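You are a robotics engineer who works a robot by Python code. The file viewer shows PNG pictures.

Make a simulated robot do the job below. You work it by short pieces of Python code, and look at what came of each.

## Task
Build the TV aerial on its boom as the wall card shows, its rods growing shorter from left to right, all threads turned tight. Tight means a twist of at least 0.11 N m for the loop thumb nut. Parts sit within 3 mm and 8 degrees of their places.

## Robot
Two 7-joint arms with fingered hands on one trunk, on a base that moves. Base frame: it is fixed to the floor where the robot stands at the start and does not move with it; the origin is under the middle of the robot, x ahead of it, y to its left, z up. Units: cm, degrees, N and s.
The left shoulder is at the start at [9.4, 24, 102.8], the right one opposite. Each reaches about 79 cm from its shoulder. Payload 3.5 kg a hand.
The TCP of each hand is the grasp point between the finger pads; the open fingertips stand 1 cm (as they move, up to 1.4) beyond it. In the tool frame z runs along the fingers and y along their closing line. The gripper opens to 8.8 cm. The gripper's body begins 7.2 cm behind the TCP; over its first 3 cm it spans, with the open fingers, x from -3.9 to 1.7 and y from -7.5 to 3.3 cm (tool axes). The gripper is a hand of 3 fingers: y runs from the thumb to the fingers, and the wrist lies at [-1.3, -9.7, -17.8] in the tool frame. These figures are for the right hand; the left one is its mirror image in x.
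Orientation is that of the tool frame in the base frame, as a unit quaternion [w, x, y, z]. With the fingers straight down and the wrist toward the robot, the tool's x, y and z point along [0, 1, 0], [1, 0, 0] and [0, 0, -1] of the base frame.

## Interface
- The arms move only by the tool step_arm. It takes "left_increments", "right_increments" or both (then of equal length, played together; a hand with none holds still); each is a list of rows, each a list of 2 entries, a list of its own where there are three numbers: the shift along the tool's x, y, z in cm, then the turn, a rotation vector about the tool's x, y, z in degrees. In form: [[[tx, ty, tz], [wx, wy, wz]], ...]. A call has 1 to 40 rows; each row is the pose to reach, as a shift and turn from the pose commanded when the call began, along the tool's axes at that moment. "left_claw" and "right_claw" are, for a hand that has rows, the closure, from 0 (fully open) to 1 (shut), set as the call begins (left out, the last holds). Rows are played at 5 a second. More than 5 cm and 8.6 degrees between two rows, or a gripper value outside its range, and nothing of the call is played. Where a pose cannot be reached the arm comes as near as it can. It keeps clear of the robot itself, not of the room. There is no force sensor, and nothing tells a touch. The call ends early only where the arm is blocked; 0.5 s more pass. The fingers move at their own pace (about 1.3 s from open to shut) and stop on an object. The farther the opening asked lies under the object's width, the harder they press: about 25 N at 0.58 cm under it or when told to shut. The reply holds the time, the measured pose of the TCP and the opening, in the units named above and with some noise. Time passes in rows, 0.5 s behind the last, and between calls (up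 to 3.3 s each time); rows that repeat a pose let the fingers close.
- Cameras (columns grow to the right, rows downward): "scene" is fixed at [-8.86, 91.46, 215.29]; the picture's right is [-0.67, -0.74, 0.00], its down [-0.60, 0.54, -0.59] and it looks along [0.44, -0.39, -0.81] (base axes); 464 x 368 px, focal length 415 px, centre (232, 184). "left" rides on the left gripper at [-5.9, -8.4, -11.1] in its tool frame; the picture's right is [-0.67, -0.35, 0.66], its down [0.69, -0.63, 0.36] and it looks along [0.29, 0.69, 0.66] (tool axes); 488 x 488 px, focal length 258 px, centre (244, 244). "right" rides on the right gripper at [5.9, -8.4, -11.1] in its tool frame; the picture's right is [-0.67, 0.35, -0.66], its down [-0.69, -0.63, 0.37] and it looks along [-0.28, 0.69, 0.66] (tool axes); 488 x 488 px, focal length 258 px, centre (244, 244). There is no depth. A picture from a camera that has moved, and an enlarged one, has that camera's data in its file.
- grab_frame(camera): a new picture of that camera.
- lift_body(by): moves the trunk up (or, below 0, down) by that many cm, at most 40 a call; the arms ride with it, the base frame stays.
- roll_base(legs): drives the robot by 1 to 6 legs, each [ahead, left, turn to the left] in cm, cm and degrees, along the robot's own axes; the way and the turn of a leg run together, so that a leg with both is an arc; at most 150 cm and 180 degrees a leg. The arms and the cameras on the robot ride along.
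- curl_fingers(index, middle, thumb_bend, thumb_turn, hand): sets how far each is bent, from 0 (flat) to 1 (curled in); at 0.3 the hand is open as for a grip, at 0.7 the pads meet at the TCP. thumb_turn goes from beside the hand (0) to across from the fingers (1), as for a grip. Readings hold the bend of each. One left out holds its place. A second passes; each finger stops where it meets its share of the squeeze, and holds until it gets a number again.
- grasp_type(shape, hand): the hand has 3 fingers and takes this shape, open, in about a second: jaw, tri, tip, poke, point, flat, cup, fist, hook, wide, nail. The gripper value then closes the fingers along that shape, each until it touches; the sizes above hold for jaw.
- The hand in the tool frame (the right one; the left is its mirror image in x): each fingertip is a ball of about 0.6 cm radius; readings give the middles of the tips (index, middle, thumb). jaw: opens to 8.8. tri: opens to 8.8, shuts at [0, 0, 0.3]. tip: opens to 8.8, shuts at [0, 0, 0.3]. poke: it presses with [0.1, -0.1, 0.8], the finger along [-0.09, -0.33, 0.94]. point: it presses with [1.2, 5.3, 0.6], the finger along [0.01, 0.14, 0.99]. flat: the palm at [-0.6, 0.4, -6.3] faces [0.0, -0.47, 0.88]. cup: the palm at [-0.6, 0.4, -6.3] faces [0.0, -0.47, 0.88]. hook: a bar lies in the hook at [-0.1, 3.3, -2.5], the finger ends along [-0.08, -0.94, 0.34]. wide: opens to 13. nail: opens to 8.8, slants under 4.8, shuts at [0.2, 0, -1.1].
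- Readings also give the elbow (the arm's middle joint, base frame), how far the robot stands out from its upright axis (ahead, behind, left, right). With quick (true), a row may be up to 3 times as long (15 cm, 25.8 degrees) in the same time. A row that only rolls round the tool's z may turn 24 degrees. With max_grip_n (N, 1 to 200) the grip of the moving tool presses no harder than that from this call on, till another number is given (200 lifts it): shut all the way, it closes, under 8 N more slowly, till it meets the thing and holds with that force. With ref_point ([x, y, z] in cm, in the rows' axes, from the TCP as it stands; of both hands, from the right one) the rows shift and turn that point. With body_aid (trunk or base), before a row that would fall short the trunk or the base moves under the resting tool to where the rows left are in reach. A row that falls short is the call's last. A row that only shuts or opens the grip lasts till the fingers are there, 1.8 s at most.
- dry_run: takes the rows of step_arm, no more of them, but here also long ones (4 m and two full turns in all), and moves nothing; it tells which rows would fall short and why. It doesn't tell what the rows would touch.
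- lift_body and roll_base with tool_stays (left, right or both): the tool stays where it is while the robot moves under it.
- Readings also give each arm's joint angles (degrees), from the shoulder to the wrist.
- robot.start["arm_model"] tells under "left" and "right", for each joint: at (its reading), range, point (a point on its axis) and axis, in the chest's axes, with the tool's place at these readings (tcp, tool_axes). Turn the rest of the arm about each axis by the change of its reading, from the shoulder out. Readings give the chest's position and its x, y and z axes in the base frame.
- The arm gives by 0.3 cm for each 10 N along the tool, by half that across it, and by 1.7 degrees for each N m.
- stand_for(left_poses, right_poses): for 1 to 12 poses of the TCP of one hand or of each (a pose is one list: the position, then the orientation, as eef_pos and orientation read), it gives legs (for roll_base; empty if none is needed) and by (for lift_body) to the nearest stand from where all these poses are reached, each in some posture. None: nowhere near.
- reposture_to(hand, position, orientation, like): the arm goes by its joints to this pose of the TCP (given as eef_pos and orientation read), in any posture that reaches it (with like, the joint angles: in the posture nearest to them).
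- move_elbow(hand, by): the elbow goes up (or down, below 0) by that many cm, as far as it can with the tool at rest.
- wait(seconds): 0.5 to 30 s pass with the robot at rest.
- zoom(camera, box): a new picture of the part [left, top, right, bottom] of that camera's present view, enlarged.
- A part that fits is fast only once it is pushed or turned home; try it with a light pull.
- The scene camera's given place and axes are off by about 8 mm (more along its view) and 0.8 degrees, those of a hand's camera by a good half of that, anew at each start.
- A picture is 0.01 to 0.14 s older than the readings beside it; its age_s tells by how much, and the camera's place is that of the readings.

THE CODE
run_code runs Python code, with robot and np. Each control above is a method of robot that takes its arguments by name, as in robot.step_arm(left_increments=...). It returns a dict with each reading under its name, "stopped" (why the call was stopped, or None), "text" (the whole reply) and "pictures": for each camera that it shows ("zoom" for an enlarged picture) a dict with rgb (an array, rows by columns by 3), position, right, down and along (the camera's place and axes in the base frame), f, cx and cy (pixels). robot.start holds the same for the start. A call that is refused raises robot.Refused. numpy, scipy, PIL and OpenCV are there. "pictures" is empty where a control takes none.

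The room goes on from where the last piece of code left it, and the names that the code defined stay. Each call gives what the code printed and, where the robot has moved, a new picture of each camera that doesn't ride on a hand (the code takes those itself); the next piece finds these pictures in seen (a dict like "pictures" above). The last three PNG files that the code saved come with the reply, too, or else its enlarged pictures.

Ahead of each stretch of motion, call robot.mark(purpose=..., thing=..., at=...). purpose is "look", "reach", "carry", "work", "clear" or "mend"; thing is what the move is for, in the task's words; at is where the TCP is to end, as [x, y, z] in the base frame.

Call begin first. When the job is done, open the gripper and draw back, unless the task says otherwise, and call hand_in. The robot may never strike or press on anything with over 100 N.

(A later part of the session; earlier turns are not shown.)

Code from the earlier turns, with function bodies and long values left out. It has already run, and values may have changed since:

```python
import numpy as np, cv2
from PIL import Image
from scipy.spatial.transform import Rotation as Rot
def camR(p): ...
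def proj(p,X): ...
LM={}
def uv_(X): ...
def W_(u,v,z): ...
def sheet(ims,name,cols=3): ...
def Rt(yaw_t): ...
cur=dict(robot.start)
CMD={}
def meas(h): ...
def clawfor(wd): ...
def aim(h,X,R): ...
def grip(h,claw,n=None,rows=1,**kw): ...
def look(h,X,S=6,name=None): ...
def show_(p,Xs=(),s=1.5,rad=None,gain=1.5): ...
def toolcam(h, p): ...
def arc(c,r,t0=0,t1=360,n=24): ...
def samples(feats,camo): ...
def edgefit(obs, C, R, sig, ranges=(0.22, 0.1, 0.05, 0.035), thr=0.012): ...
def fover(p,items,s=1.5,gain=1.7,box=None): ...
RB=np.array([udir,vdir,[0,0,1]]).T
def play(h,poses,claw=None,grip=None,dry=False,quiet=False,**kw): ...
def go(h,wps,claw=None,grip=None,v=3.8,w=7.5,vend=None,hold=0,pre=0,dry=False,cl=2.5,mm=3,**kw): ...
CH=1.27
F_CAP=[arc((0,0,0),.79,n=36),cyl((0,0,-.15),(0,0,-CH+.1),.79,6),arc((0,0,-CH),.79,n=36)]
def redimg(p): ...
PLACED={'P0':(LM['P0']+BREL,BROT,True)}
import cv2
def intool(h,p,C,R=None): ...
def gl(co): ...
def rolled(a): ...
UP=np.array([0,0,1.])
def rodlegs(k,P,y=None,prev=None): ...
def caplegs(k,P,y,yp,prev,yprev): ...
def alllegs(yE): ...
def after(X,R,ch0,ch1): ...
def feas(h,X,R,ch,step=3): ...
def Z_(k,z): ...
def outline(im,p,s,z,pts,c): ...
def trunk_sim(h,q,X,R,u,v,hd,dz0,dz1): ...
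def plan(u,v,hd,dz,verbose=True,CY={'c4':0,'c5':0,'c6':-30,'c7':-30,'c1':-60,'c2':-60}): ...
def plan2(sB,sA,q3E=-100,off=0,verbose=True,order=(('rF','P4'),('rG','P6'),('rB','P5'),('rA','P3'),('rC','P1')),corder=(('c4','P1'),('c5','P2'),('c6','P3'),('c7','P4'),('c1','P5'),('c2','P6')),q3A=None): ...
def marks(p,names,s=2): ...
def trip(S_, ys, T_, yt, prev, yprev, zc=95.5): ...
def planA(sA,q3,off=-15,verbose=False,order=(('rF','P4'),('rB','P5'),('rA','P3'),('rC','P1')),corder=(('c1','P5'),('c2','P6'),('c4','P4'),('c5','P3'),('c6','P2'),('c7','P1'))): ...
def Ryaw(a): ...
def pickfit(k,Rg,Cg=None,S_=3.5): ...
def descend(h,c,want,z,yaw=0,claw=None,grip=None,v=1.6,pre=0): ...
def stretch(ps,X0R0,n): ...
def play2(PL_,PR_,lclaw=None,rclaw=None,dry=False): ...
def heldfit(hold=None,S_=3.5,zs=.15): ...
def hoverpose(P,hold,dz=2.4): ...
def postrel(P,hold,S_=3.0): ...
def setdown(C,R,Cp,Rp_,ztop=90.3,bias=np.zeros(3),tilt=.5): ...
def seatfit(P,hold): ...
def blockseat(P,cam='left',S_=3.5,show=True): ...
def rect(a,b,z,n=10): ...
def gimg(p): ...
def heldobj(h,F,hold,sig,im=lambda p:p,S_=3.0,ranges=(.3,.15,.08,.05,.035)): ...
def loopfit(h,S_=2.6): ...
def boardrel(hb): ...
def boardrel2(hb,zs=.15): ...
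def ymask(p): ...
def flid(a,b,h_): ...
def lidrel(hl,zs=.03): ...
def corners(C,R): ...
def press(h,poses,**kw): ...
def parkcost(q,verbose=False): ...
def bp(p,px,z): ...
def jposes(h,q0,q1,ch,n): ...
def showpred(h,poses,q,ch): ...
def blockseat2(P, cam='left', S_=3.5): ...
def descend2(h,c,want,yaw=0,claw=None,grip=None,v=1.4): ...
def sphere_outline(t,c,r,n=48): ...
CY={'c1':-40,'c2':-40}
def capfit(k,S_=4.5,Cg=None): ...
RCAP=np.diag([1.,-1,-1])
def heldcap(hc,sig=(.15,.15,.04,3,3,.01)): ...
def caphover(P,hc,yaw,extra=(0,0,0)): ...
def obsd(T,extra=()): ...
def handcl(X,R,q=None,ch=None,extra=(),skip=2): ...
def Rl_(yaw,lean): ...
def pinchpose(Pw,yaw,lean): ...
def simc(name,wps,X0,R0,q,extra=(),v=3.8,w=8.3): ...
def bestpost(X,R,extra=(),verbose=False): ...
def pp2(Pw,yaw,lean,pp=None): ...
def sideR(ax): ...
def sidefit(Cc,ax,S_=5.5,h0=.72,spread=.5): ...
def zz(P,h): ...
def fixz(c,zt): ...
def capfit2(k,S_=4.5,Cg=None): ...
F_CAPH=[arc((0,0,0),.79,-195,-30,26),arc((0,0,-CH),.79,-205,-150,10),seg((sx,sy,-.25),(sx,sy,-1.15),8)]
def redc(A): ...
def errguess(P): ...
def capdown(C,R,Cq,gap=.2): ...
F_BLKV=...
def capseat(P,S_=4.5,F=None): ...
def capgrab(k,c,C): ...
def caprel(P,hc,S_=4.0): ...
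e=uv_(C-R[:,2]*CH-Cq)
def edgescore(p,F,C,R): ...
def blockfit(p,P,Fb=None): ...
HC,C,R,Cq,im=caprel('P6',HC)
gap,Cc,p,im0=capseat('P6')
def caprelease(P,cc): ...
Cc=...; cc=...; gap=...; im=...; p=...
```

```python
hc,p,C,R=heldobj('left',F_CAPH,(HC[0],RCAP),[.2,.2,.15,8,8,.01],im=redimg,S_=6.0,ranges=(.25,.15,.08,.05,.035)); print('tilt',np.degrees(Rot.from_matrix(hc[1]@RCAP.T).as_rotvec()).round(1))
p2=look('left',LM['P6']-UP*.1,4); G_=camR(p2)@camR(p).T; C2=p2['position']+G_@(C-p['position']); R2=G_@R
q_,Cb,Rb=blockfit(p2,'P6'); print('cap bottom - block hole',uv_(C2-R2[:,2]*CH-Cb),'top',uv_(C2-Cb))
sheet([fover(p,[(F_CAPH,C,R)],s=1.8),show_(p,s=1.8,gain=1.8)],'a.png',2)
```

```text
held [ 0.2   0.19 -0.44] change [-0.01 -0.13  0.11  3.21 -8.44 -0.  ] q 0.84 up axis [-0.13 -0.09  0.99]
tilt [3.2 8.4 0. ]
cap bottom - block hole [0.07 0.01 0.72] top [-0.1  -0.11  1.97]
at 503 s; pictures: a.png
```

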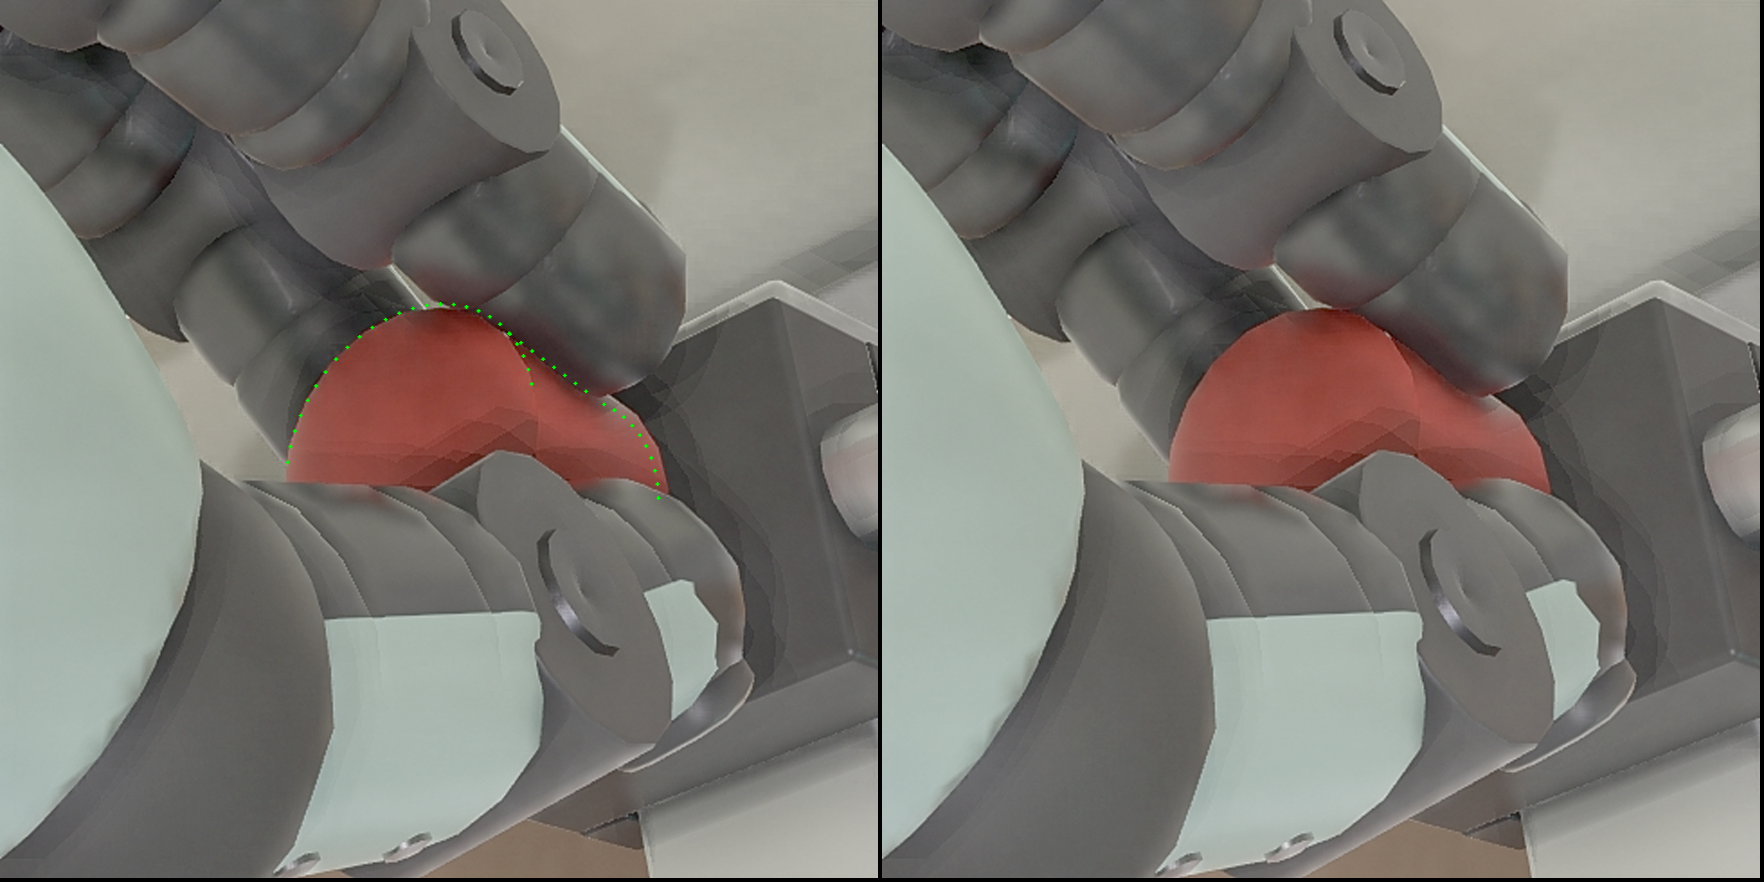

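```python
X0,R0=CMD['left']
robot.mark(purpose='mend',thing='red cap',at=[float(v) for v in Z_('P6',91.4)])
r=play('left',[(X0+UP*.6,R0),(X0+UP*1.15+W_(.1,.08,0),R0)])
hc,p,C,R=heldobj('left',F_CAPH,hc,[.2,.2,.15,8,8,.01],im=redimg,S_=6.0,ranges=(.2,.12,.08,.05,.035)); print('tilt',np.degrees(Rot.from_matrix(hc[1]@RCAP.T).as_rotvec()).round(1))
p2=look('left',LM['P6']-UP*.1,4.5); G_=camR(p2)@camR(p).T; C2=p2['position']+G_@(C-p['position']); R2=G_@R
Fb=F_BLKV+[arc((0,0,0),.365,n=20)]
q_,Cb,Rb=blockfit(p2,'P6',Fb); print('block',uv_(Cb),'cap bottom - block hole',uv_(C2-R2[:,2]*CH-Cb),'top',uv_(C2-Cb),'block in tool',intool('left',p2,Cb))
sheet([fover(p,[(F_CAPH,C,R)],s=1.8),fover(p2,[(F_CAPH,C2,R2),(Fb,Cb,Rb)],s=1.8)],'a.png',2)
```

```text
t 503.5 left tcp [ 58.51 -44.83  92.68] err [0.06 0.11 0.08] rot [-0.01 -0.14 -0.03] w 0.68 q [105.4, 0.3, -72.9, 51.2, 90.4, -64.2, 44.1] el [ 55.  -6. 111.] tips [[-0.65, 0.5, 0.28], [0.71, 1.05, 0.36], [0.0, -1.14, 0.18]] chestz 110.49
held [ 0.17  0.   -0.42] change [-0.03  0.19 -0.02 -5.32  5.37  0.  ] q 0.70 up axis [-0.07  0.02  1.  ]
tilt [-2.1  3.1  0.2]
block [ 58.81 -44.89  90.26] cap bottom - block hole [0.01 0.14 1.39] top [-0.07  0.17  2.66] block in tool [0.18 0.17 2.23]
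at 503 s; pictures: scene, a.png
```

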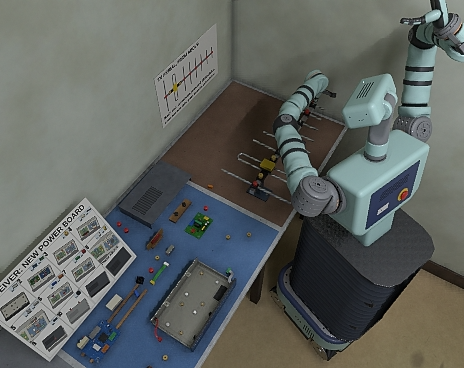

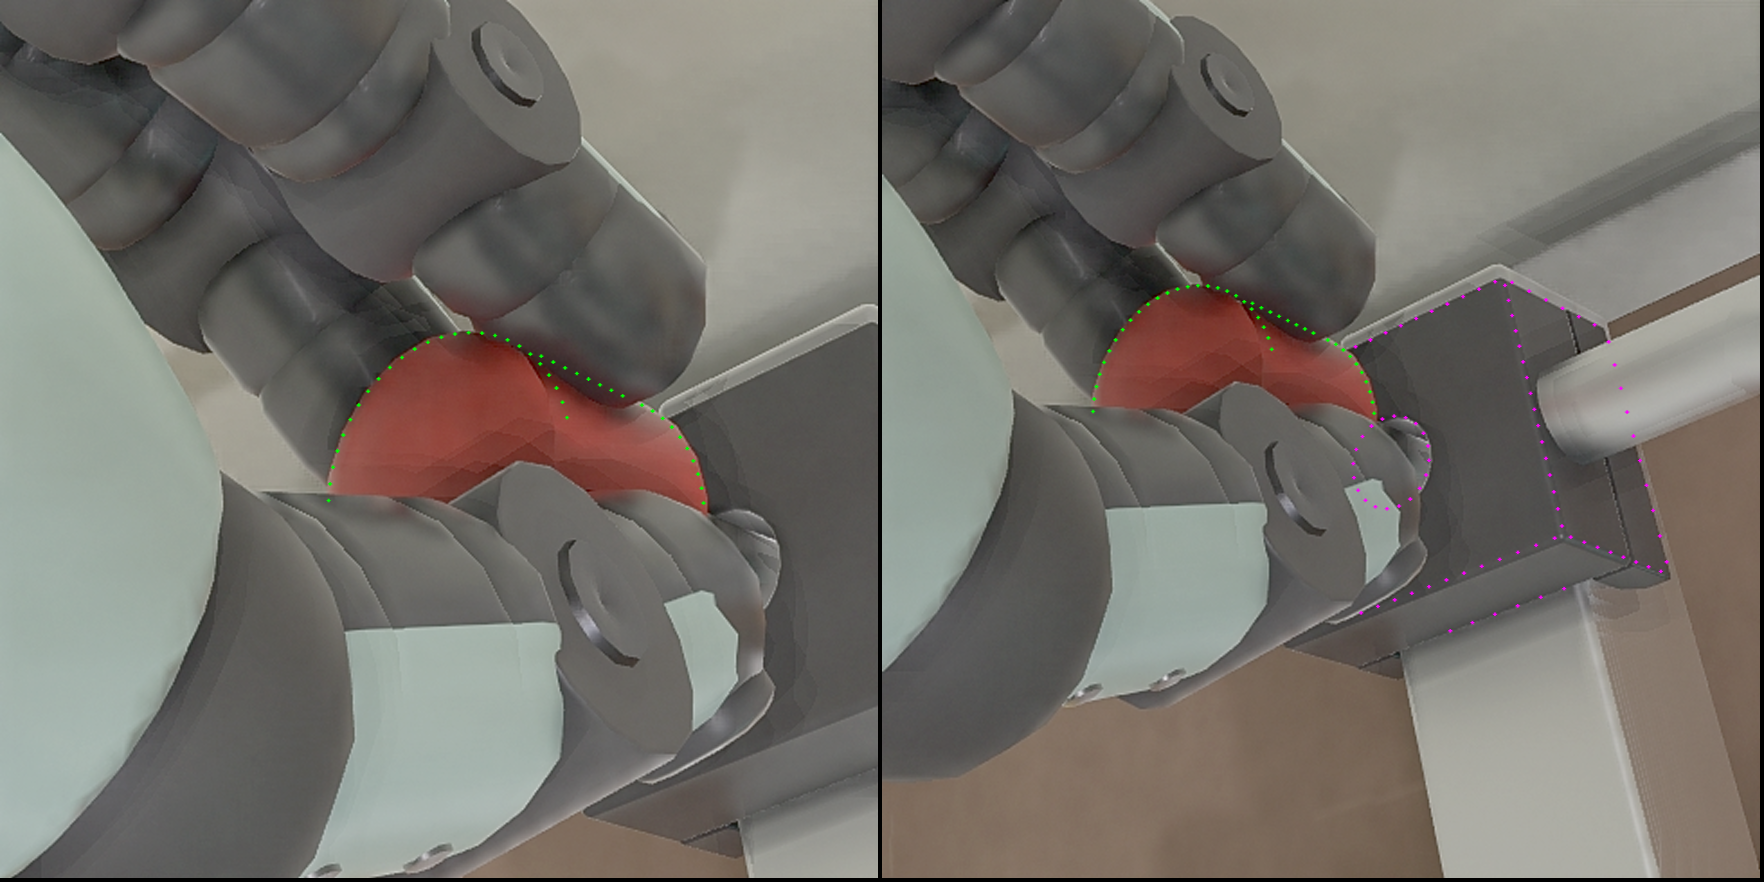

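```python
F_CAPH=[arc((0,0,0),.79,-108,-32,16),arc((0,0,0),.79,-198,-150,14),arc((0,0,-CH),.79,-205,-160,14)]
def heldcap2(hc,zsig=.1,S_=6.0):
    Xm,Rm=meas('left'); p=look('left',Xm+Rm@np.array([.1,.1,.1]),S_); t_=toolcam('left',p); G_=camR(p)@camR(t_).T; res=[]
    for tx,ty in((0,0),(4,0),(-4,0),(0,5),(0,-5),(3,8)):
        Ri=Rot.from_rotvec(np.radians([tx,ty,0])).as_matrix()@RCAP
        C,R,x,q_=edgefit([(p,F_CAPH)],p['position']+G_@(hc[0]-t_['position']),G_@Ri,[.2,.2,zsig,8,8,.01],ranges=(.15,.08,.05,.035,.035)); res.append((edgescore(p,F_CAPH,C,R),q_,C,R))
    res.sort(key=lambda a:-a[0])
    for s_,q_,C,R in res[:3]:
        c,Rl=intool('left',p,C,R); print('  s %.3f q %.2f top'%(s_,q_),c,'bottom',c-Rl[:,2]*CH,'tilt',np.degrees(Rot.from_matrix(Rl@RCAP.T).as_rotvec()).round(1))
    s_,q_,C,R=res[0]; return intool('left',p,C,R),p,C,R
hc2,p,C,R=heldcap2(hc)
Image.fromarray(fover(p,[(F_CAPH,C,R),(F_CAP[1:2],C,R)],s=2.0)).save('a.png')
```

```text
s 0.554 q 1.00 top [ 0.17 -0.01 -0.49] bottom [ 0.17 -0.02  0.78] tilt [ 0.7 -0.3 -0.1]
  s 0.553 q 1.00 top [ 0.17 -0.01 -0.49] bottom [ 0.17 -0.03  0.78] tilt [ 0.8 -0.3 -0. ]
  s 0.553 q 1.00 top [ 0.18 -0.01 -0.48] bottom [ 0.17 -0.02  0.79] tilt [ 0.4 -0.3  0. ]
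at 503 s; pictures: a.png
```

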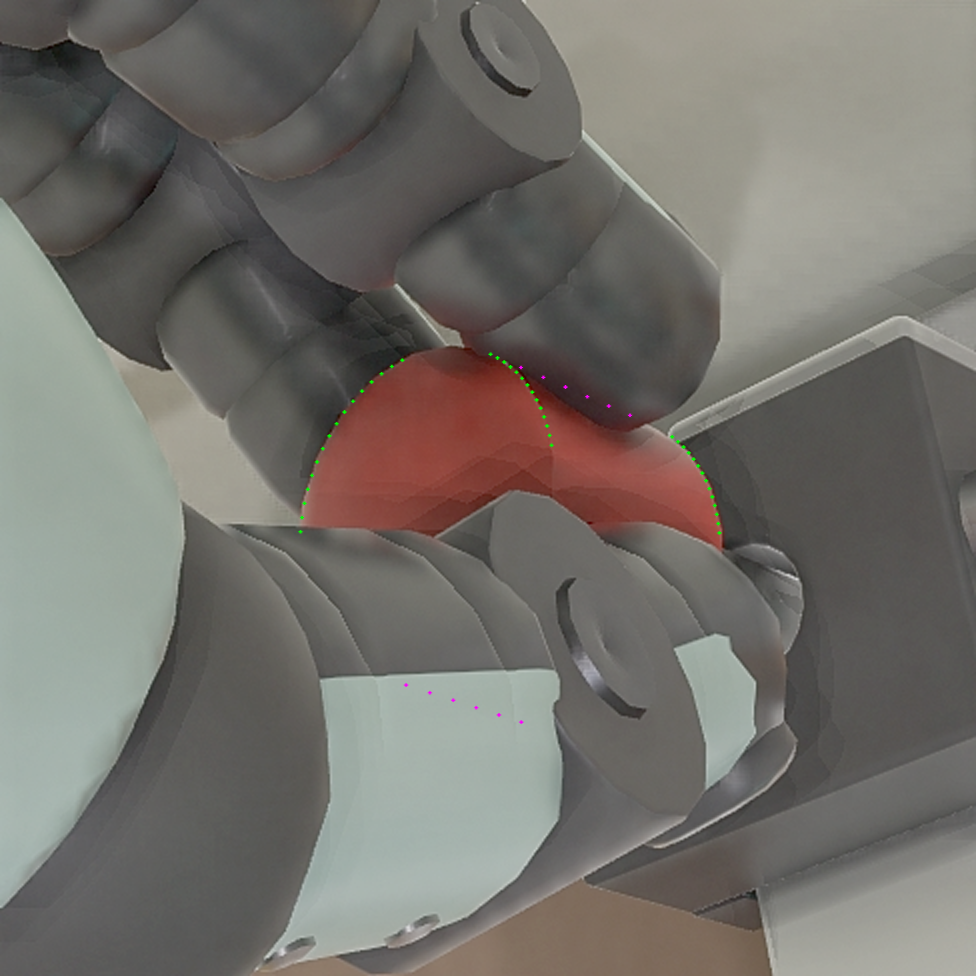

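```python
def caprel2(P,hc,zsig=.05):
    hc,p,C,R=heldcap2(hc,zsig)
    p2=look('left',LM[P]-UP*.2,4.0); Fb=F_BLKV+[arc((0,0,0),.365,n=20)]
    q_,Cb,Rb=blockfit(p2,P,Fb); b=intool('left',p2,Cb)
    C3,_,x,_=edgefit([(p2,Fb)],Cb,Rb,[.3,.3,.4,.2,.2,.5],ranges=(.06,.04,.035,.035)); zs=[b[2],meas('left')[0][2]-90.26,CMD['left'][0][2]-90.26,intool('left',p2,C3)[2]]
    b=fixz(b,np.mean(zs[:3])); up=CMD['left'][1].T@UP; tip=b+meas('left')[1].T@UP*.97; bot=hc[0]-hc[1][:,2]*CH; e=tip-bot
    print('  depth: picture %.2f reading %.2f command %.2f size %.2f'%tuple(zs),'score %.2f'%q_,'\n  tip - cap bottom (tool)',e)
    G_=camR(p2)@camR(p).T
    return hc,e,fover(p2,[(F_CAPH,p2['position']+G_@(C-p['position']),G_@R),(Fb,Cb,Rb)])
HC,e,im0=caprel2('P6',hc2)
X0,R0=CMD['left']; r=play('left',[(X0+R0@np.array([e[0],e[1],0])-UP*max(0,e[2]-.25),R0)])
HC,e,im=caprel2('P6',HC)
sheet([im0,im],'a.png',2)
```

```text
s 0.553 q 1.00 top [ 0.17 -0.02 -0.5 ] bottom [ 0.16 -0.03  0.77] tilt [ 0.6 -0.2 -0. ]
  s 0.553 q 1.00 top [ 0.17 -0.02 -0.5 ] bottom [ 0.16 -0.03  0.77] tilt [ 0.6 -0.3  0. ]
  s 0.553 q 0.98 top [ 0.17 -0.02 -0.5 ] bottom [ 0.16 -0.03  0.77] tilt [ 0.2 -0.3  0. ]
  depth: picture 2.23 reading 2.42 command 2.34 size 2.20 score 0.46 
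  tip - cap bottom (tool) [0.06 0.27 0.6 ]
t 504.0 left tcp [ 58.65 -45.24  92.26] err [ 0.06 -0.06  0.  ] rot [-0.01 -0.14  0.11] w 0.68 q [105.2, -0.7, -72.7, 49.3, 90.5, -63.8, 42.6] el [ 55.  -6. 111.] tips [[-0.65, 0.5, 0.28], [0.71, 1.05, 0.36], [0.0, -1.14, 0.18]] chestz 110.49
  s 0.556 q 1.00 top [ 0.16 -0.03 -0.52] bottom [ 0.16 -0.05  0.75] tilt [ 1.  -0.2 -0. ]
  s 0.556 q 1.00 top [ 0.16 -0.03 -0.52] bottom [ 0.16 -0.05  0.75] tilt [ 0.9 -0.2 -0.1]
  s 0.555 q 1.00 top [ 0.16 -0.03 -0.52] bottom [ 0.16 -0.05  0.75] tilt [ 0.8 -0.3 -0. ]
  depth: picture 1.97 reading 2.00 command 2.00 size 1.52 score 0.46 
  tip - cap bottom (tool) [-0.07 -0.12  0.27]
at 504 s; pictures: scene, a.png
```

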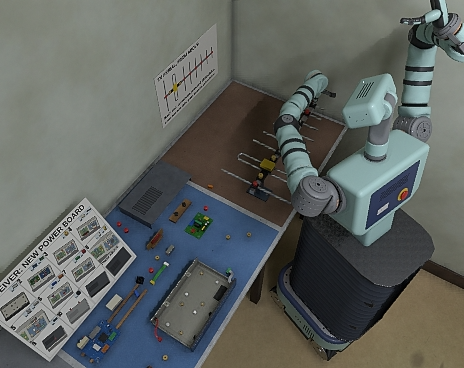

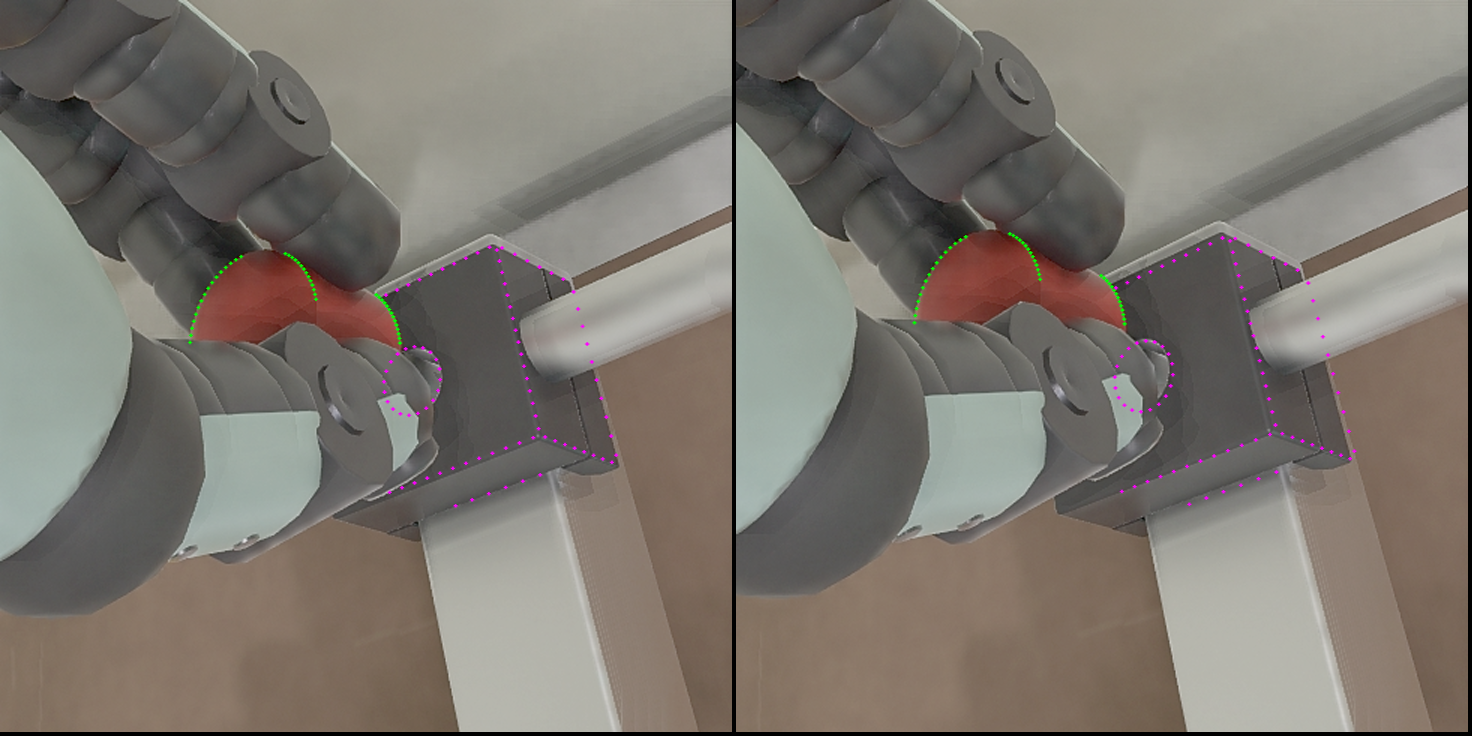

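```python
X0,R0=CMD['left']; d=R0@np.array([e[0],e[1],0])*.8
print(cur['chest axes'][2])
r=play('left',[(X0+d,R0),(X0+d-UP*.25,R0),(X0+d-UP*.55,R0)])
print(cur['chest axes'][2])
HC,e,im=caprel2('P6',HC)
Image.fromarray(im).save('a.png')
```

```text
[0.1937, -0.017, 0.9809]
t 505.1 left tcp [ 58.57 -45.02  91.66] err [ 0.06  0.07 -0.05] rot [-0.01 -0.14  0.11] w 0.68 q [104.5, -0.5, -73.1, 50.0, 89.7, -63.3, 43.1] el [ 55.  -6. 110.] tips [[-0.62, 0.49, 0.27], [0.71, 1.05, 0.36], [0.0, -1.14, 0.18]] chestz 110.49
[0.1938, -0.017, 0.9809]
  s 0.558 q 1.00 top [ 0.16 -0.03 -0.54] bottom [ 0.13 -0.06  0.73] tilt [ 1.1 -1.4 -0. ]
  s 0.558 q 1.00 top [ 0.16 -0.03 -0.53] bottom [ 0.13 -0.05  0.73] tilt [ 0.9 -1.3 -0.1]
  s 0.558 q 1.00 top [ 0.16 -0.03 -0.53] bottom [ 0.13 -0.05  0.74] tilt [ 0.8 -1.4  0. ]
  depth: picture 1.47 reading 1.40 command 1.45 size 1.37 score 0.42 
  tip - cap bottom (tool) [-0.02  0.1  -0.26]
at 505 s; pictures: scene, a.png
```

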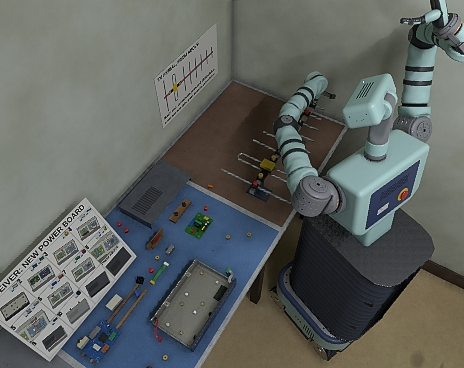

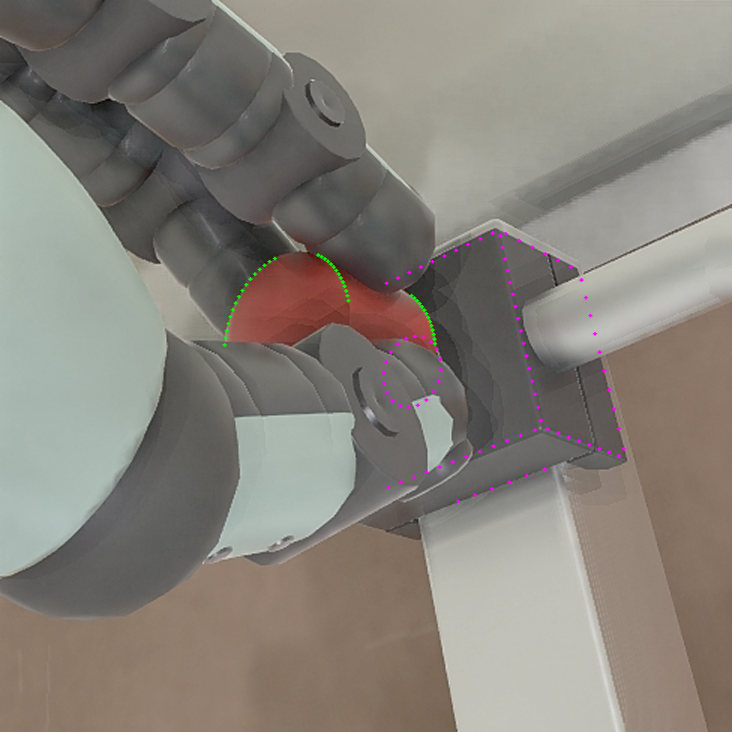

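```python
X0,R0=CMD['left']
r=play('left',[(X0+R0@np.array([0,.03,0])-UP*.2,R0),(X0+R0@np.array([0,.03,0])-UP*.4,R0)]); print(cur['chest axes'][2])
assert meas('left')[0][2]-CMD['left'][0][2]<.22 and cur['chest axes'][2][0]>.1928
r=caprelease('P6',np.array([.15,0,-.35]))
gap,Cc,p,im=capseat('P6'); cc=intool('left',p,Cc)
Image.fromarray(im).save('a.png')
```

```text
t 506.0 left tcp [ 58.56 -45.19  91.3 ] err [ 0.05 -0.06 -0.01] rot [-0.01 -0.14  0.11] w 0.68 q [104.2, -0.9, -73.2, 49.5, 89.4, -62.9, 42.9] el [ 55.  -6. 110.] tips [[-0.62, 0.49, 0.27], [0.71, 1.05, 0.36], [0.0, -1.14, 0.18]] chestz 110.49
[0.1937, -0.0169, 0.9809]
t 508.1 left tcp [ 58.75 -45.12  92.95] err [ 0.08  0.01 -0.01] rot [-0.01 -0.14  0.11] w 2.17 q [105.6, -0.5, -71.9, 49.2, 90.9, -64.7, 42.5] el [ 55.  -6. 111.] tips [[-0.74, 1.85, 0.45], [0.59, 1.89, 0.42], [-0.01, -1.91, 0.34]] chestz 110.49
P6 block [ 58.71 -44.94  90.26] q 0.45 cap off [0.02 0.03] gap 0.15 q 0.45 cap in tool [-0.02 -0.24  1.04]
at 508 s; pictures: scene, a.png
```

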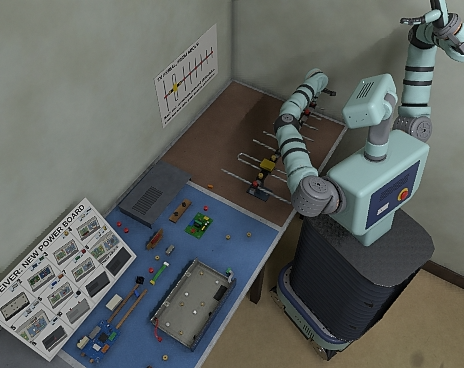

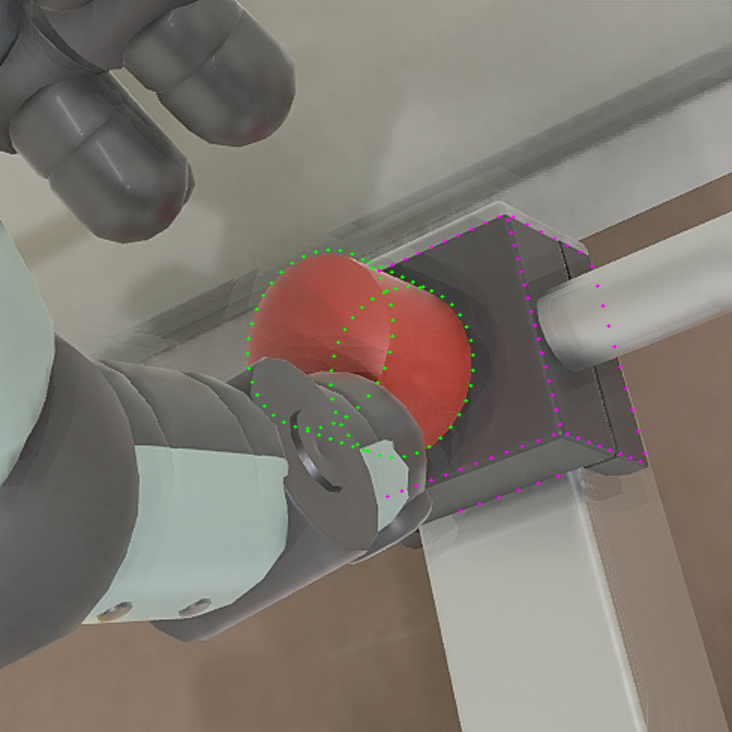

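```python
def cappress(P,zlow=91.66):
    X0,R0=CMD['left']; dz=X0[2]-zlow
    r=press('left',[(X0,R0)]+[(X0-UP*dz*s,R0) for s in(.38,.75,1,1,1)]+[(X0-UP*dz*.5,R0),(X0-UP*.05,R0)],claw=1.0,grip=10)
    return capseat(P)
def cappull(P,z=91.3,w=2.4):
    X0,R0=CMD['left']; X1=np.r_[X0[:2],z]
    r=play('left',[(X0,R0),((X0+X1)/2,R0),(X1,R0)],claw=clawfor(w),grip=4); z0=meas('left')[0][2]
    r=play('left',[(X1,R0),(X1+UP*.22,R0),(X1+UP*.4,R0)],claw=1.0,grip=4); print('   hand rose %.2f'%(meas('left')[0][2]-z0),cur['chest axes'][2])
    return capseat(P)
gap,Cc,p,im=cappress('P6')
Image.fromarray(im).save('a.png')
```

```text
t 510.8 left tcp [ 58.7  -45.13  92.98] err [0.02 0.   0.07] rot [-0.04 -0.03  0.11] w 0.01 q [105.4, -0.4, -71.7, 49.6, 90.5, -64.9, 42.7] el [ 55.  -6. 111.] tips [[-0.7, 0.16, 0.3], [0.79, 0.06, 0.32], [0.0, -0.27, 0.21]] chestz 110.49
   chest [0.1934, -0.0167, 0.981] []
P6 block [ 58.78 -44.98  90.26] q 0.45 cap off [0.02 0.03] gap 0.06 q 0.73 cap in tool [-0.02 -0.1   1.23]
at 511 s; pictures: scene, a.png
```

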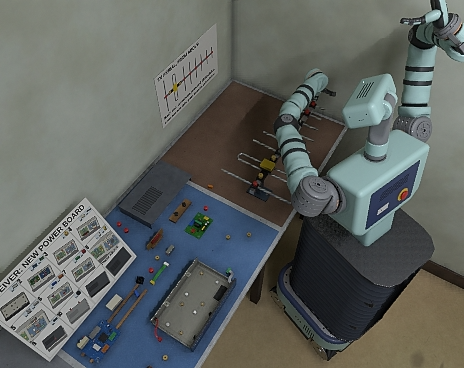

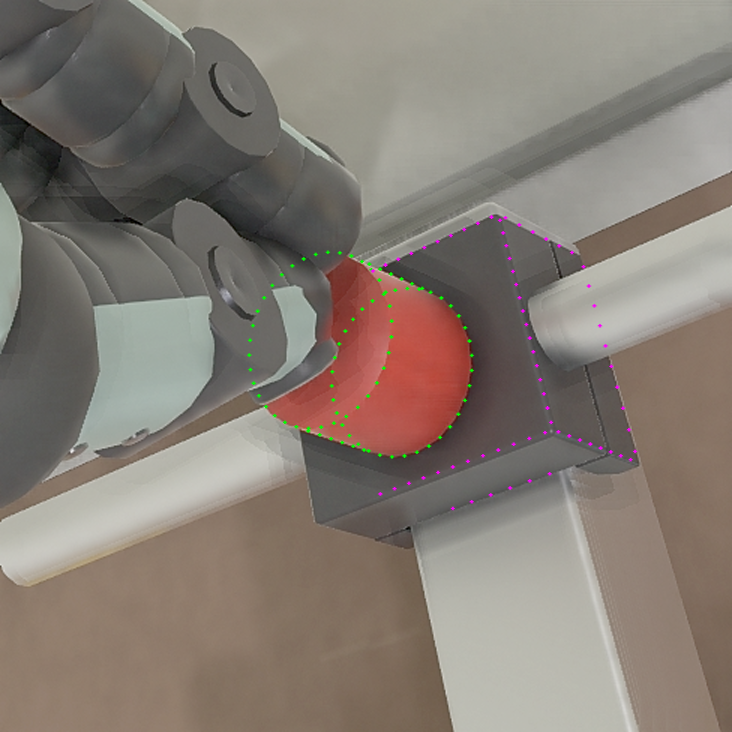

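```python
gap,Cc,p,im=cappull('P6')
Image.fromarray(im).save('a.png')
```

```text
t 512.5 left tcp [ 58.68 -45.01  91.39] err [0.01 0.12 0.09] rot [ 0.1  -0.1   0.12] w 2.3 q [103.8, -1.0, -72.5, 49.3, 88.9, -63.4, 42.6] el [ 55.  -6. 110.] tips [[-0.79, 1.82, 0.35], [0.65, 1.78, 0.32], [0.1, -1.82, 0.15]] chestz 110.49
t 514.0 left tcp [ 58.65 -45.2   91.63] err [-0.02 -0.07 -0.07] rot [ 0.1  -0.1   0.12] w 0.75 q [104.0, -0.9, -72.3, 49.5, 89.0, -63.7, 42.8] el [ 55.  -6. 110.] tips [[-0.69, 0.71, 0.34], [0.7, 1.14, 0.43], [0.0, -1.33, 0.32]] chestz 110.5
   hand rose 0.24 [0.1943, -0.0173, 0.9808]
P6 block [ 58.63 -45.13  90.26] q 0.45 cap off [0.02 0.02] gap 0.05 q 0.44 cap in tool [ 0.05 -0.17 -0.17]
at 514 s; pictures: scene, a.png
```

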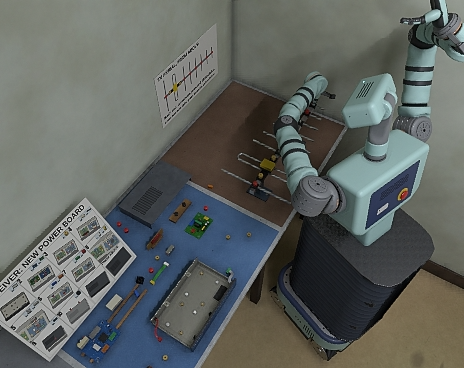

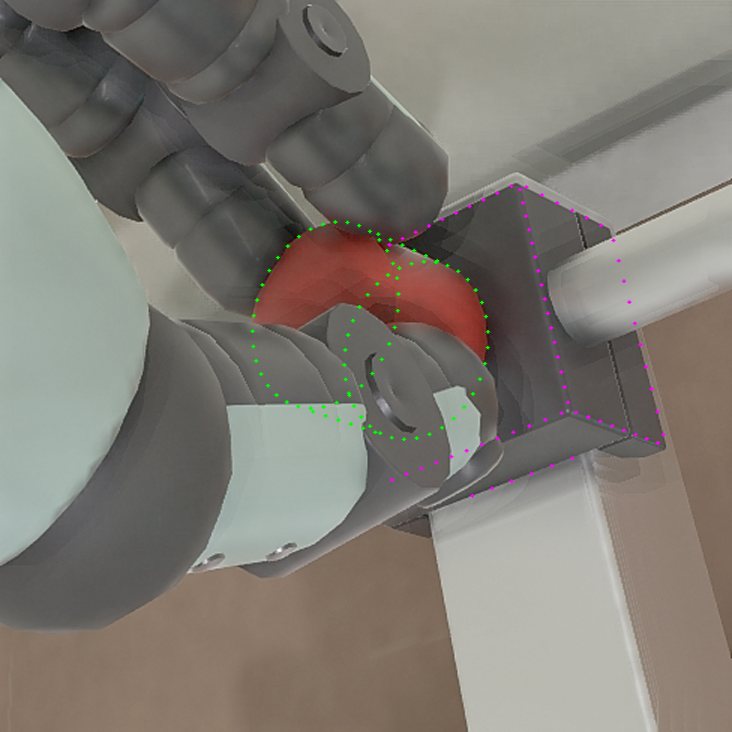

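```python
PLACED['P6']=PLACED['P6'][:2]+(True,)
# other job's things as rough obstacles: chassis, circuit board, holder, card edge
EXB=[((62.3,41,83),(62.3,66.4,83),2.7),((62.3,41,83),(46,41,83),2.7),((71,26,81),(70,30,81),2.0),((80,20,81),(80,29,81),1.5),((82,37,82.5),(81,42,82.5),2.3),((83,50.3,80.3),(98,50.3,105.5),.3),((83,55,80.3),(98,55,105.5),.3),((83,60,80.3),(98,60,105.5),.3),((76.5,56.5,81.5),(76.5,56.6,81.5),1.8)]
def capway(k,yaw,P,yp,far):
    H=Z_(k,84.7); su=uv_(H)
    out={'c4':[(W_(71,-6,96),Rt(-42),8),(W_(76,14,93),Rt(yaw-6),5),(H+UP*2.5,Rt(yaw),2)],
         'c5':[(W_(72,-4,96),Rt(-38),8),(W_(78,22,93),Rt(12),8),(W_(77,45,90),Rt(yaw-6),4),(H+UP*2.5,Rt(yaw),1.5)],
         'c6':[(W_(73,-2,96),Rt(-32),8),(W_(87,30,92.5),Rt(yaw-5),6),(H+UP*5.5,Rt(yaw),3)],
         'c7':[(W_(73,-2,96),Rt(-32),8),(W_(89,30,92.5),Rt(yaw-5),6),(H+UP*5.5,Rt(yaw),3)]}[k]
    return out,H
X,R=CMD['left']; q=np.array(cur['left_joint angles'])
CY.update(c4=-5,c5=50,c6=14,c7=14); YP={'P4':-62,'P3':-55,'P2':-50,'P1':-42}
for k,P in(('c4','P4'),('c5','P3'),('c6','P2'),('c7','P1')):
    via,H=capway(k,CY[k],P,YP[P],0)
    X,R,q=simc(k,[(X+UP*4.3,R,2.5)]+via+[(H,Rt(CY[k]),0),(Z_(k,81.35),Rt(CY[k]),0)],X,R,q,EXB,v=4.3,w=8)
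    X,R,q=simc(P,[(H,Rt(CY[k]),1.5)]+via[::-1]+[(Z_(P,95.7),Rt(YP[P]),2.2),(Z_(P,91.4),Rt(YP[P]),0)],X,R,q,EXB,v=4.0,w=8)
```

```text
c4       n20 q [64, 104, -87, 128, 44, -50, 106] m13 err0.0 dq13 |q6|min 50 clear 2.1 (sphere 2, row 19)
P4       n19 q [99, 25, -77, 94, 80, -74, 78] m13 err0.0 dq10 |q6|min 51 clear 0.9 (sphere 5, row 18)
c5       n25 q [63, 113, -102, 92, 68, -37, 109] m16 err0.0 dq7 |q6|min 37 clear 0.7 (sphere 5, row 24)
P3       n25 q [98, 35, -79, 110, 78, -81, 93] m16 err0.0 dq7 |q6|min 40 clear 1.0 (sphere 5, row 24)
c6       n23 q [60, 85, -81, 48, 116, -34, 22] m19 err0.0 dq13 |q6|min 34 clear 2.0 (sphere 10, row 20)
P2       n23 q [97, 46, -80, 123, 77, -85, 103] m17 err0.0 dq12 |q6|min 36 clear 1.0 (sphere 2, row 22)
c7       n22 q [67, 59, -67, 2, 129, -51, -7] m0 err3.5 dq20 |q6|min 49 clear 2.1 (sphere 2, row 21)
P1       n22 q [170, 147, 132, 2, -21, -162, 161] m0 err103.8 dq83 |q6|min 51 clear 1.1 (sphere 2, row 21)
at 514 s; pictures: none, as the robot has not moved
```

```python
def capreach(k,R=None,w=2.9):
    X0,R0=CMD['left']; via,H=capway(k,CY[k],None,None,0); R=Rt(CY[k]) if R is None else R
    Xh,Rh=aim('left',H,R)
    wps=[(X0+UP*4.3,R0,2.5)]+via+[(Xh,Rh,0)]
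    simc('reach',wps,X0,R0,np.array(cur['left_joint angles']),EXB,v=4.3,w=8)
    robot.mark(purpose='reach',thing='red cap',at=[float(v) for v in Z_(k,81.38)])
    r=go('left',wps,v=4.3,w=8,claw=clawfor(w),grip=5,pre=1)
    C,c,p,im=capfit2(k); pl=look('left',LM[k],1.3); sheet([im,show_(pl,s=1.5)],'a.png',2); return C,c
C,c=capreach('c4')
```

```text
reach    n20 q [67, 108, -85, 130, 52, -52, 100] m13 err0.0 dq13 |q6|min 52 clear 3.0 (sphere 6, row 0)
t 520.3 left tcp [72.56 20.44 84.77] err [0.05 0.04 0.02] rot [ 0.21  0.09 -0.15] w 2.67 q [66.6, 108.5, -83.8, 131.2, 53.4, -52.9, 100.8] el [ 49.  42. 118.] tips [[-0.77, 1.98, 0.31], [0.69, 2.1, 0.24], [-0.05, -2.16, 0.35]] chestz 110.51
c4 [72.59 20.21 81.55] q 0.68 in tool [-0.25  0.09  3.06]
   depth: picture 3.06 reading 3.22 command 3.15 size 3.23 -> in tool [-0.22  0.14  3.14]
at 520 s; pictures: scene, a.png
```

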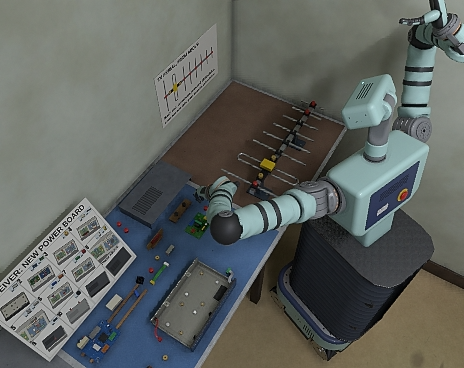

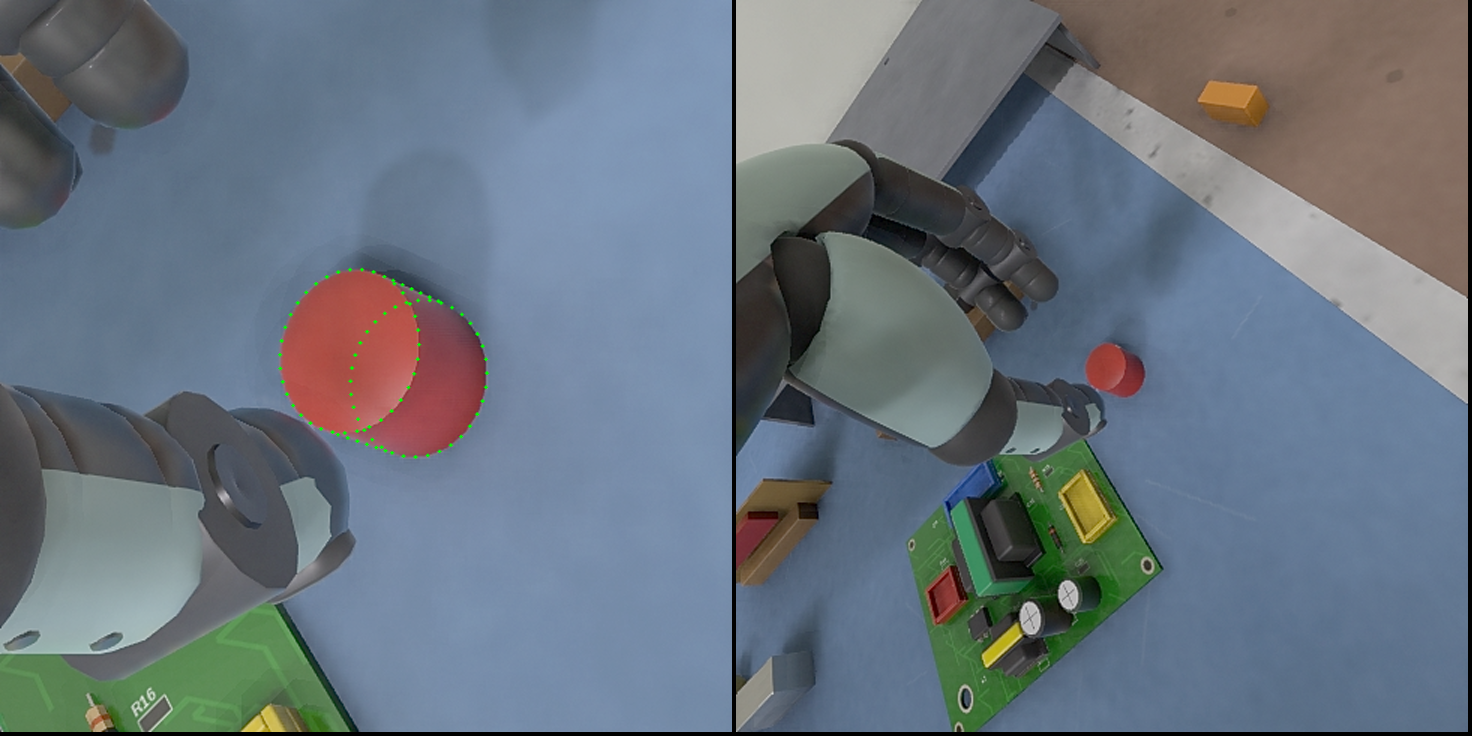

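```python
def capgrab(k,c,C,want=(-.03,-.02,-.19)):
    r=descend2('left',c,want,0,v=1.3)
    C,c,p,im=capfit2(k,5.5,C)
    if abs(c[0])>.18 or abs(c[1])>.25 or not -.38<c[2]<-.08: return None,c,im,im
    r=grip('left',1.0,5)
    print('free depth:'); heldcap2((c,RCAP),.5); print('anchored:')
    hc,p,C,R=heldcap2((c,RCAP),.03); return hc,c,im,fover(p,[(F_CAPH,C,R)])
HC,c,im0,im1=capgrab('c4',c,C)
sheet([im0,im1],'a.png',2)
```

```text
t 521.4 left tcp [72.73 20.15 81.37] err [ 0.06 -0.07 -0.05] rot [ 0.05  0.07 -0.15] w 2.67 q [62.9, 103.8, -85.0, 128.5, 45.7, -52.4, 106.2] el [ 51.  42. 116.] tips [[-0.77, 1.98, 0.31], [0.69, 2.1, 0.24], [-0.05, -2.16, 0.35]] chestz 110.51
c4 [72.5  20.2  81.54] q 0.64 in tool [-0.05 -0.12 -0.3 ]
   depth: picture -0.30 reading -0.18 command -0.18 size -0.13 -> in tool [-0.01 -0.06 -0.22]
t 522.8 left tcp [72.73 20.14 81.41] err [ 0.06 -0.08 -0.01] rot [ 0.05  0.07 -0.15] w 0.76 q [62.9, 103.9, -85.0, 128.6, 45.7, -52.4, 106.2] el [ 51.  42. 117.] tips [[-0.75, 0.81, 0.38], [0.68, 1.38, 0.34], [0.07, -1.05, 0.28]] chestz 110.51
free depth:
  s 0.571 q 0.93 top [ 0.08  0.04 -0.38] bottom [0.02 0.07 0.89] tilt [-1.4 -2.4 -0.1]
  s 0.571 q 0.95 top [ 0.08  0.04 -0.37] bottom [0.03 0.08 0.9 ] tilt [-1.9 -2.4  0.1]
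  s 0.537 q 0.77 top [ 0.04  0.   -0.37] bottom [0.05 0.12 0.9 ] tilt [-5.3  0.5  0. ]
anchored:
  s 0.575 q 0.95 top [ 0.14  0.15 -0.24] bottom [0.08 0.19 1.03] tilt [-2.  -2.6  0.1]
  s 0.575 q 0.95 top [ 0.14  0.15 -0.23] bottom [0.08 0.2  1.04] tilt [-2.2 -2.7 -0. ]
  s 0.574 q 0.95 top [ 0.14  0.14 -0.24] bottom [0.08 0.19 1.02] tilt [-2.4 -2.6  0.1]
at 523 s; pictures: scene, a.png
```

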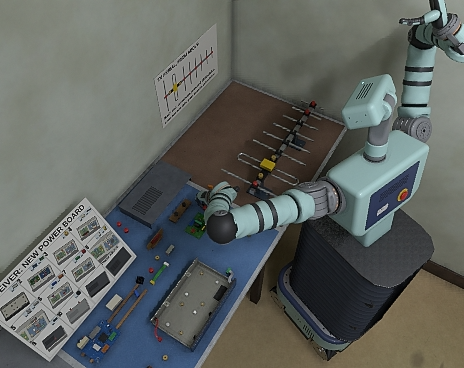

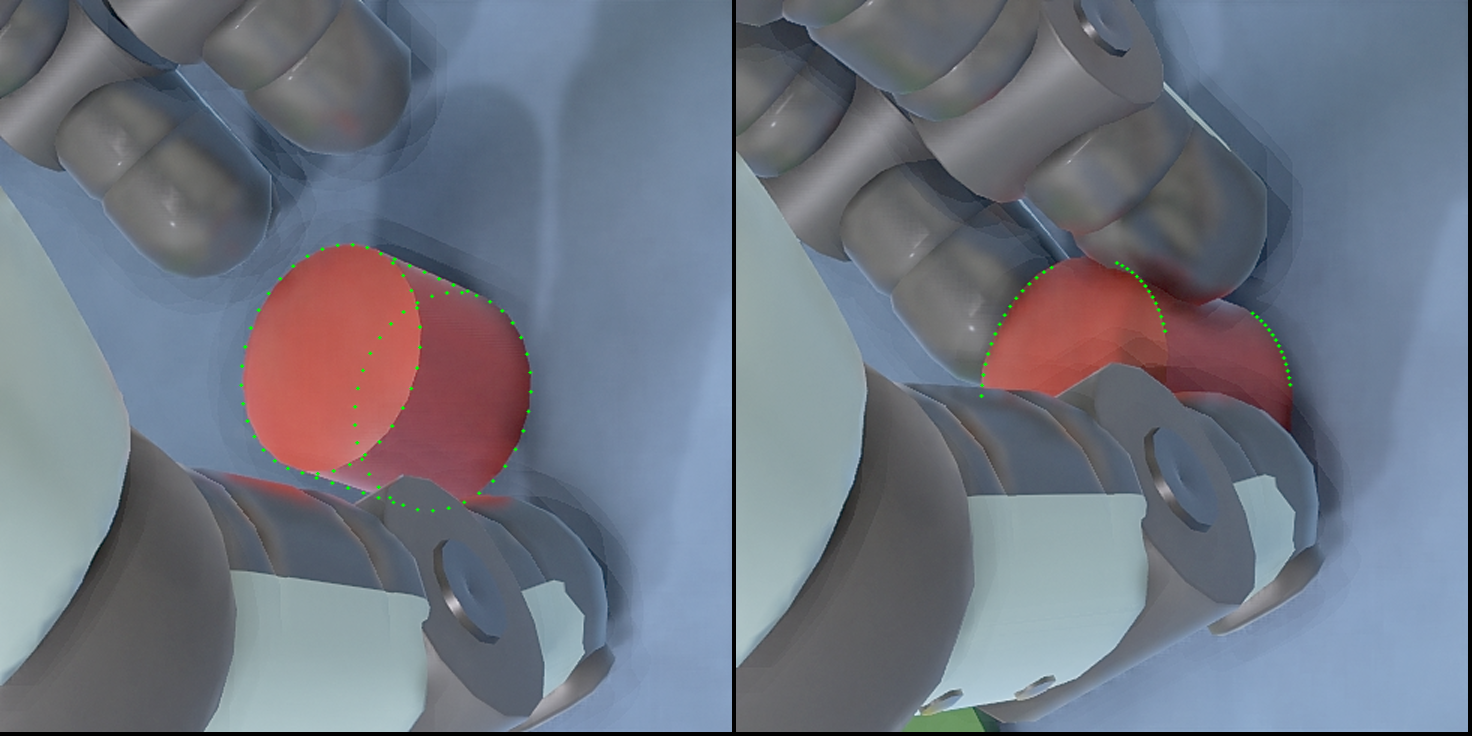

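```python
def capcarry(k,P,hc,Rp=None):
    X0,R0=CMD['left']; via,H=capway(k,CY[k],None,None,0); Rp=Rt(YP[P]) if Rp is None else Rp
    bot=hc[0]-hc[1][:,2]*CH; Xh=W_(58.8,uv_(PLACED[P][0])[1]-.05,91.23+.5)-Rp@bot
    via=via[::-1]; via[0]=(np.r_[X0[:2],via[0][0][2]],R0,via[0][2])
    wps=via+[(Xh+UP*2.8,Rp,2.2),(Xh,Rp,0)]
    simc('carry',wps,X0,R0,np.array(cur['left_joint angles']),EXB,v=4,w=8)
    robot.mark(purpose='carry',thing='red cap',at=[float(v) for v in Z_(P,91.45)])
    r=go('left',wps,v=4.0,w=8)
    hc,e,im=caprel2(P,hc,.02); Image.fromarray(im).save('a.png'); return hc,e
HC,e=capcarry('c4','P4',HC)
```

```text
carry    n18 q [100, 25, -76, 94, 82, -76, 78] m13 err0.0 dq11 |q6|min 52 clear 2.1 (sphere 5, row 17)
t 527.5 left tcp [ 58.74 -32.28  92.83] err [ 0.1  -0.02  0.07] rot [-0.02 -0.26 -0.01] w 0.62 q [102.6, 26.1, -77.9, 95.4, 82.5, -74.4, 79.8] el [ 63.   5. 113.] tips [[-0.82, 0.52, 0.3], [0.8, 1.26, 0.33], [0.07, -1.05, 0.28]] chestz 110.2
  s 0.554 q 0.86 top [ 0.16  0.24 -0.25] bottom [0.29 0.34 1.01] tilt [-4.7  6.  -0.2]
  s 0.553 q 0.91 top [ 0.17  0.25 -0.24] bottom [0.29 0.34 1.02] tilt [-3.9  5.8 -0. ]
  s 0.553 q 0.91 top [ 0.16  0.25 -0.25] bottom [0.29 0.34 1.01] tilt [-4.   5.8  0.2]
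  depth: picture 2.51 reading 2.57 command 2.50 size 2.11 score 0.51 
  tip - cap bottom (tool) [-0.27 -0.12  0.55]
at 528 s; pictures: scene, a.png
```

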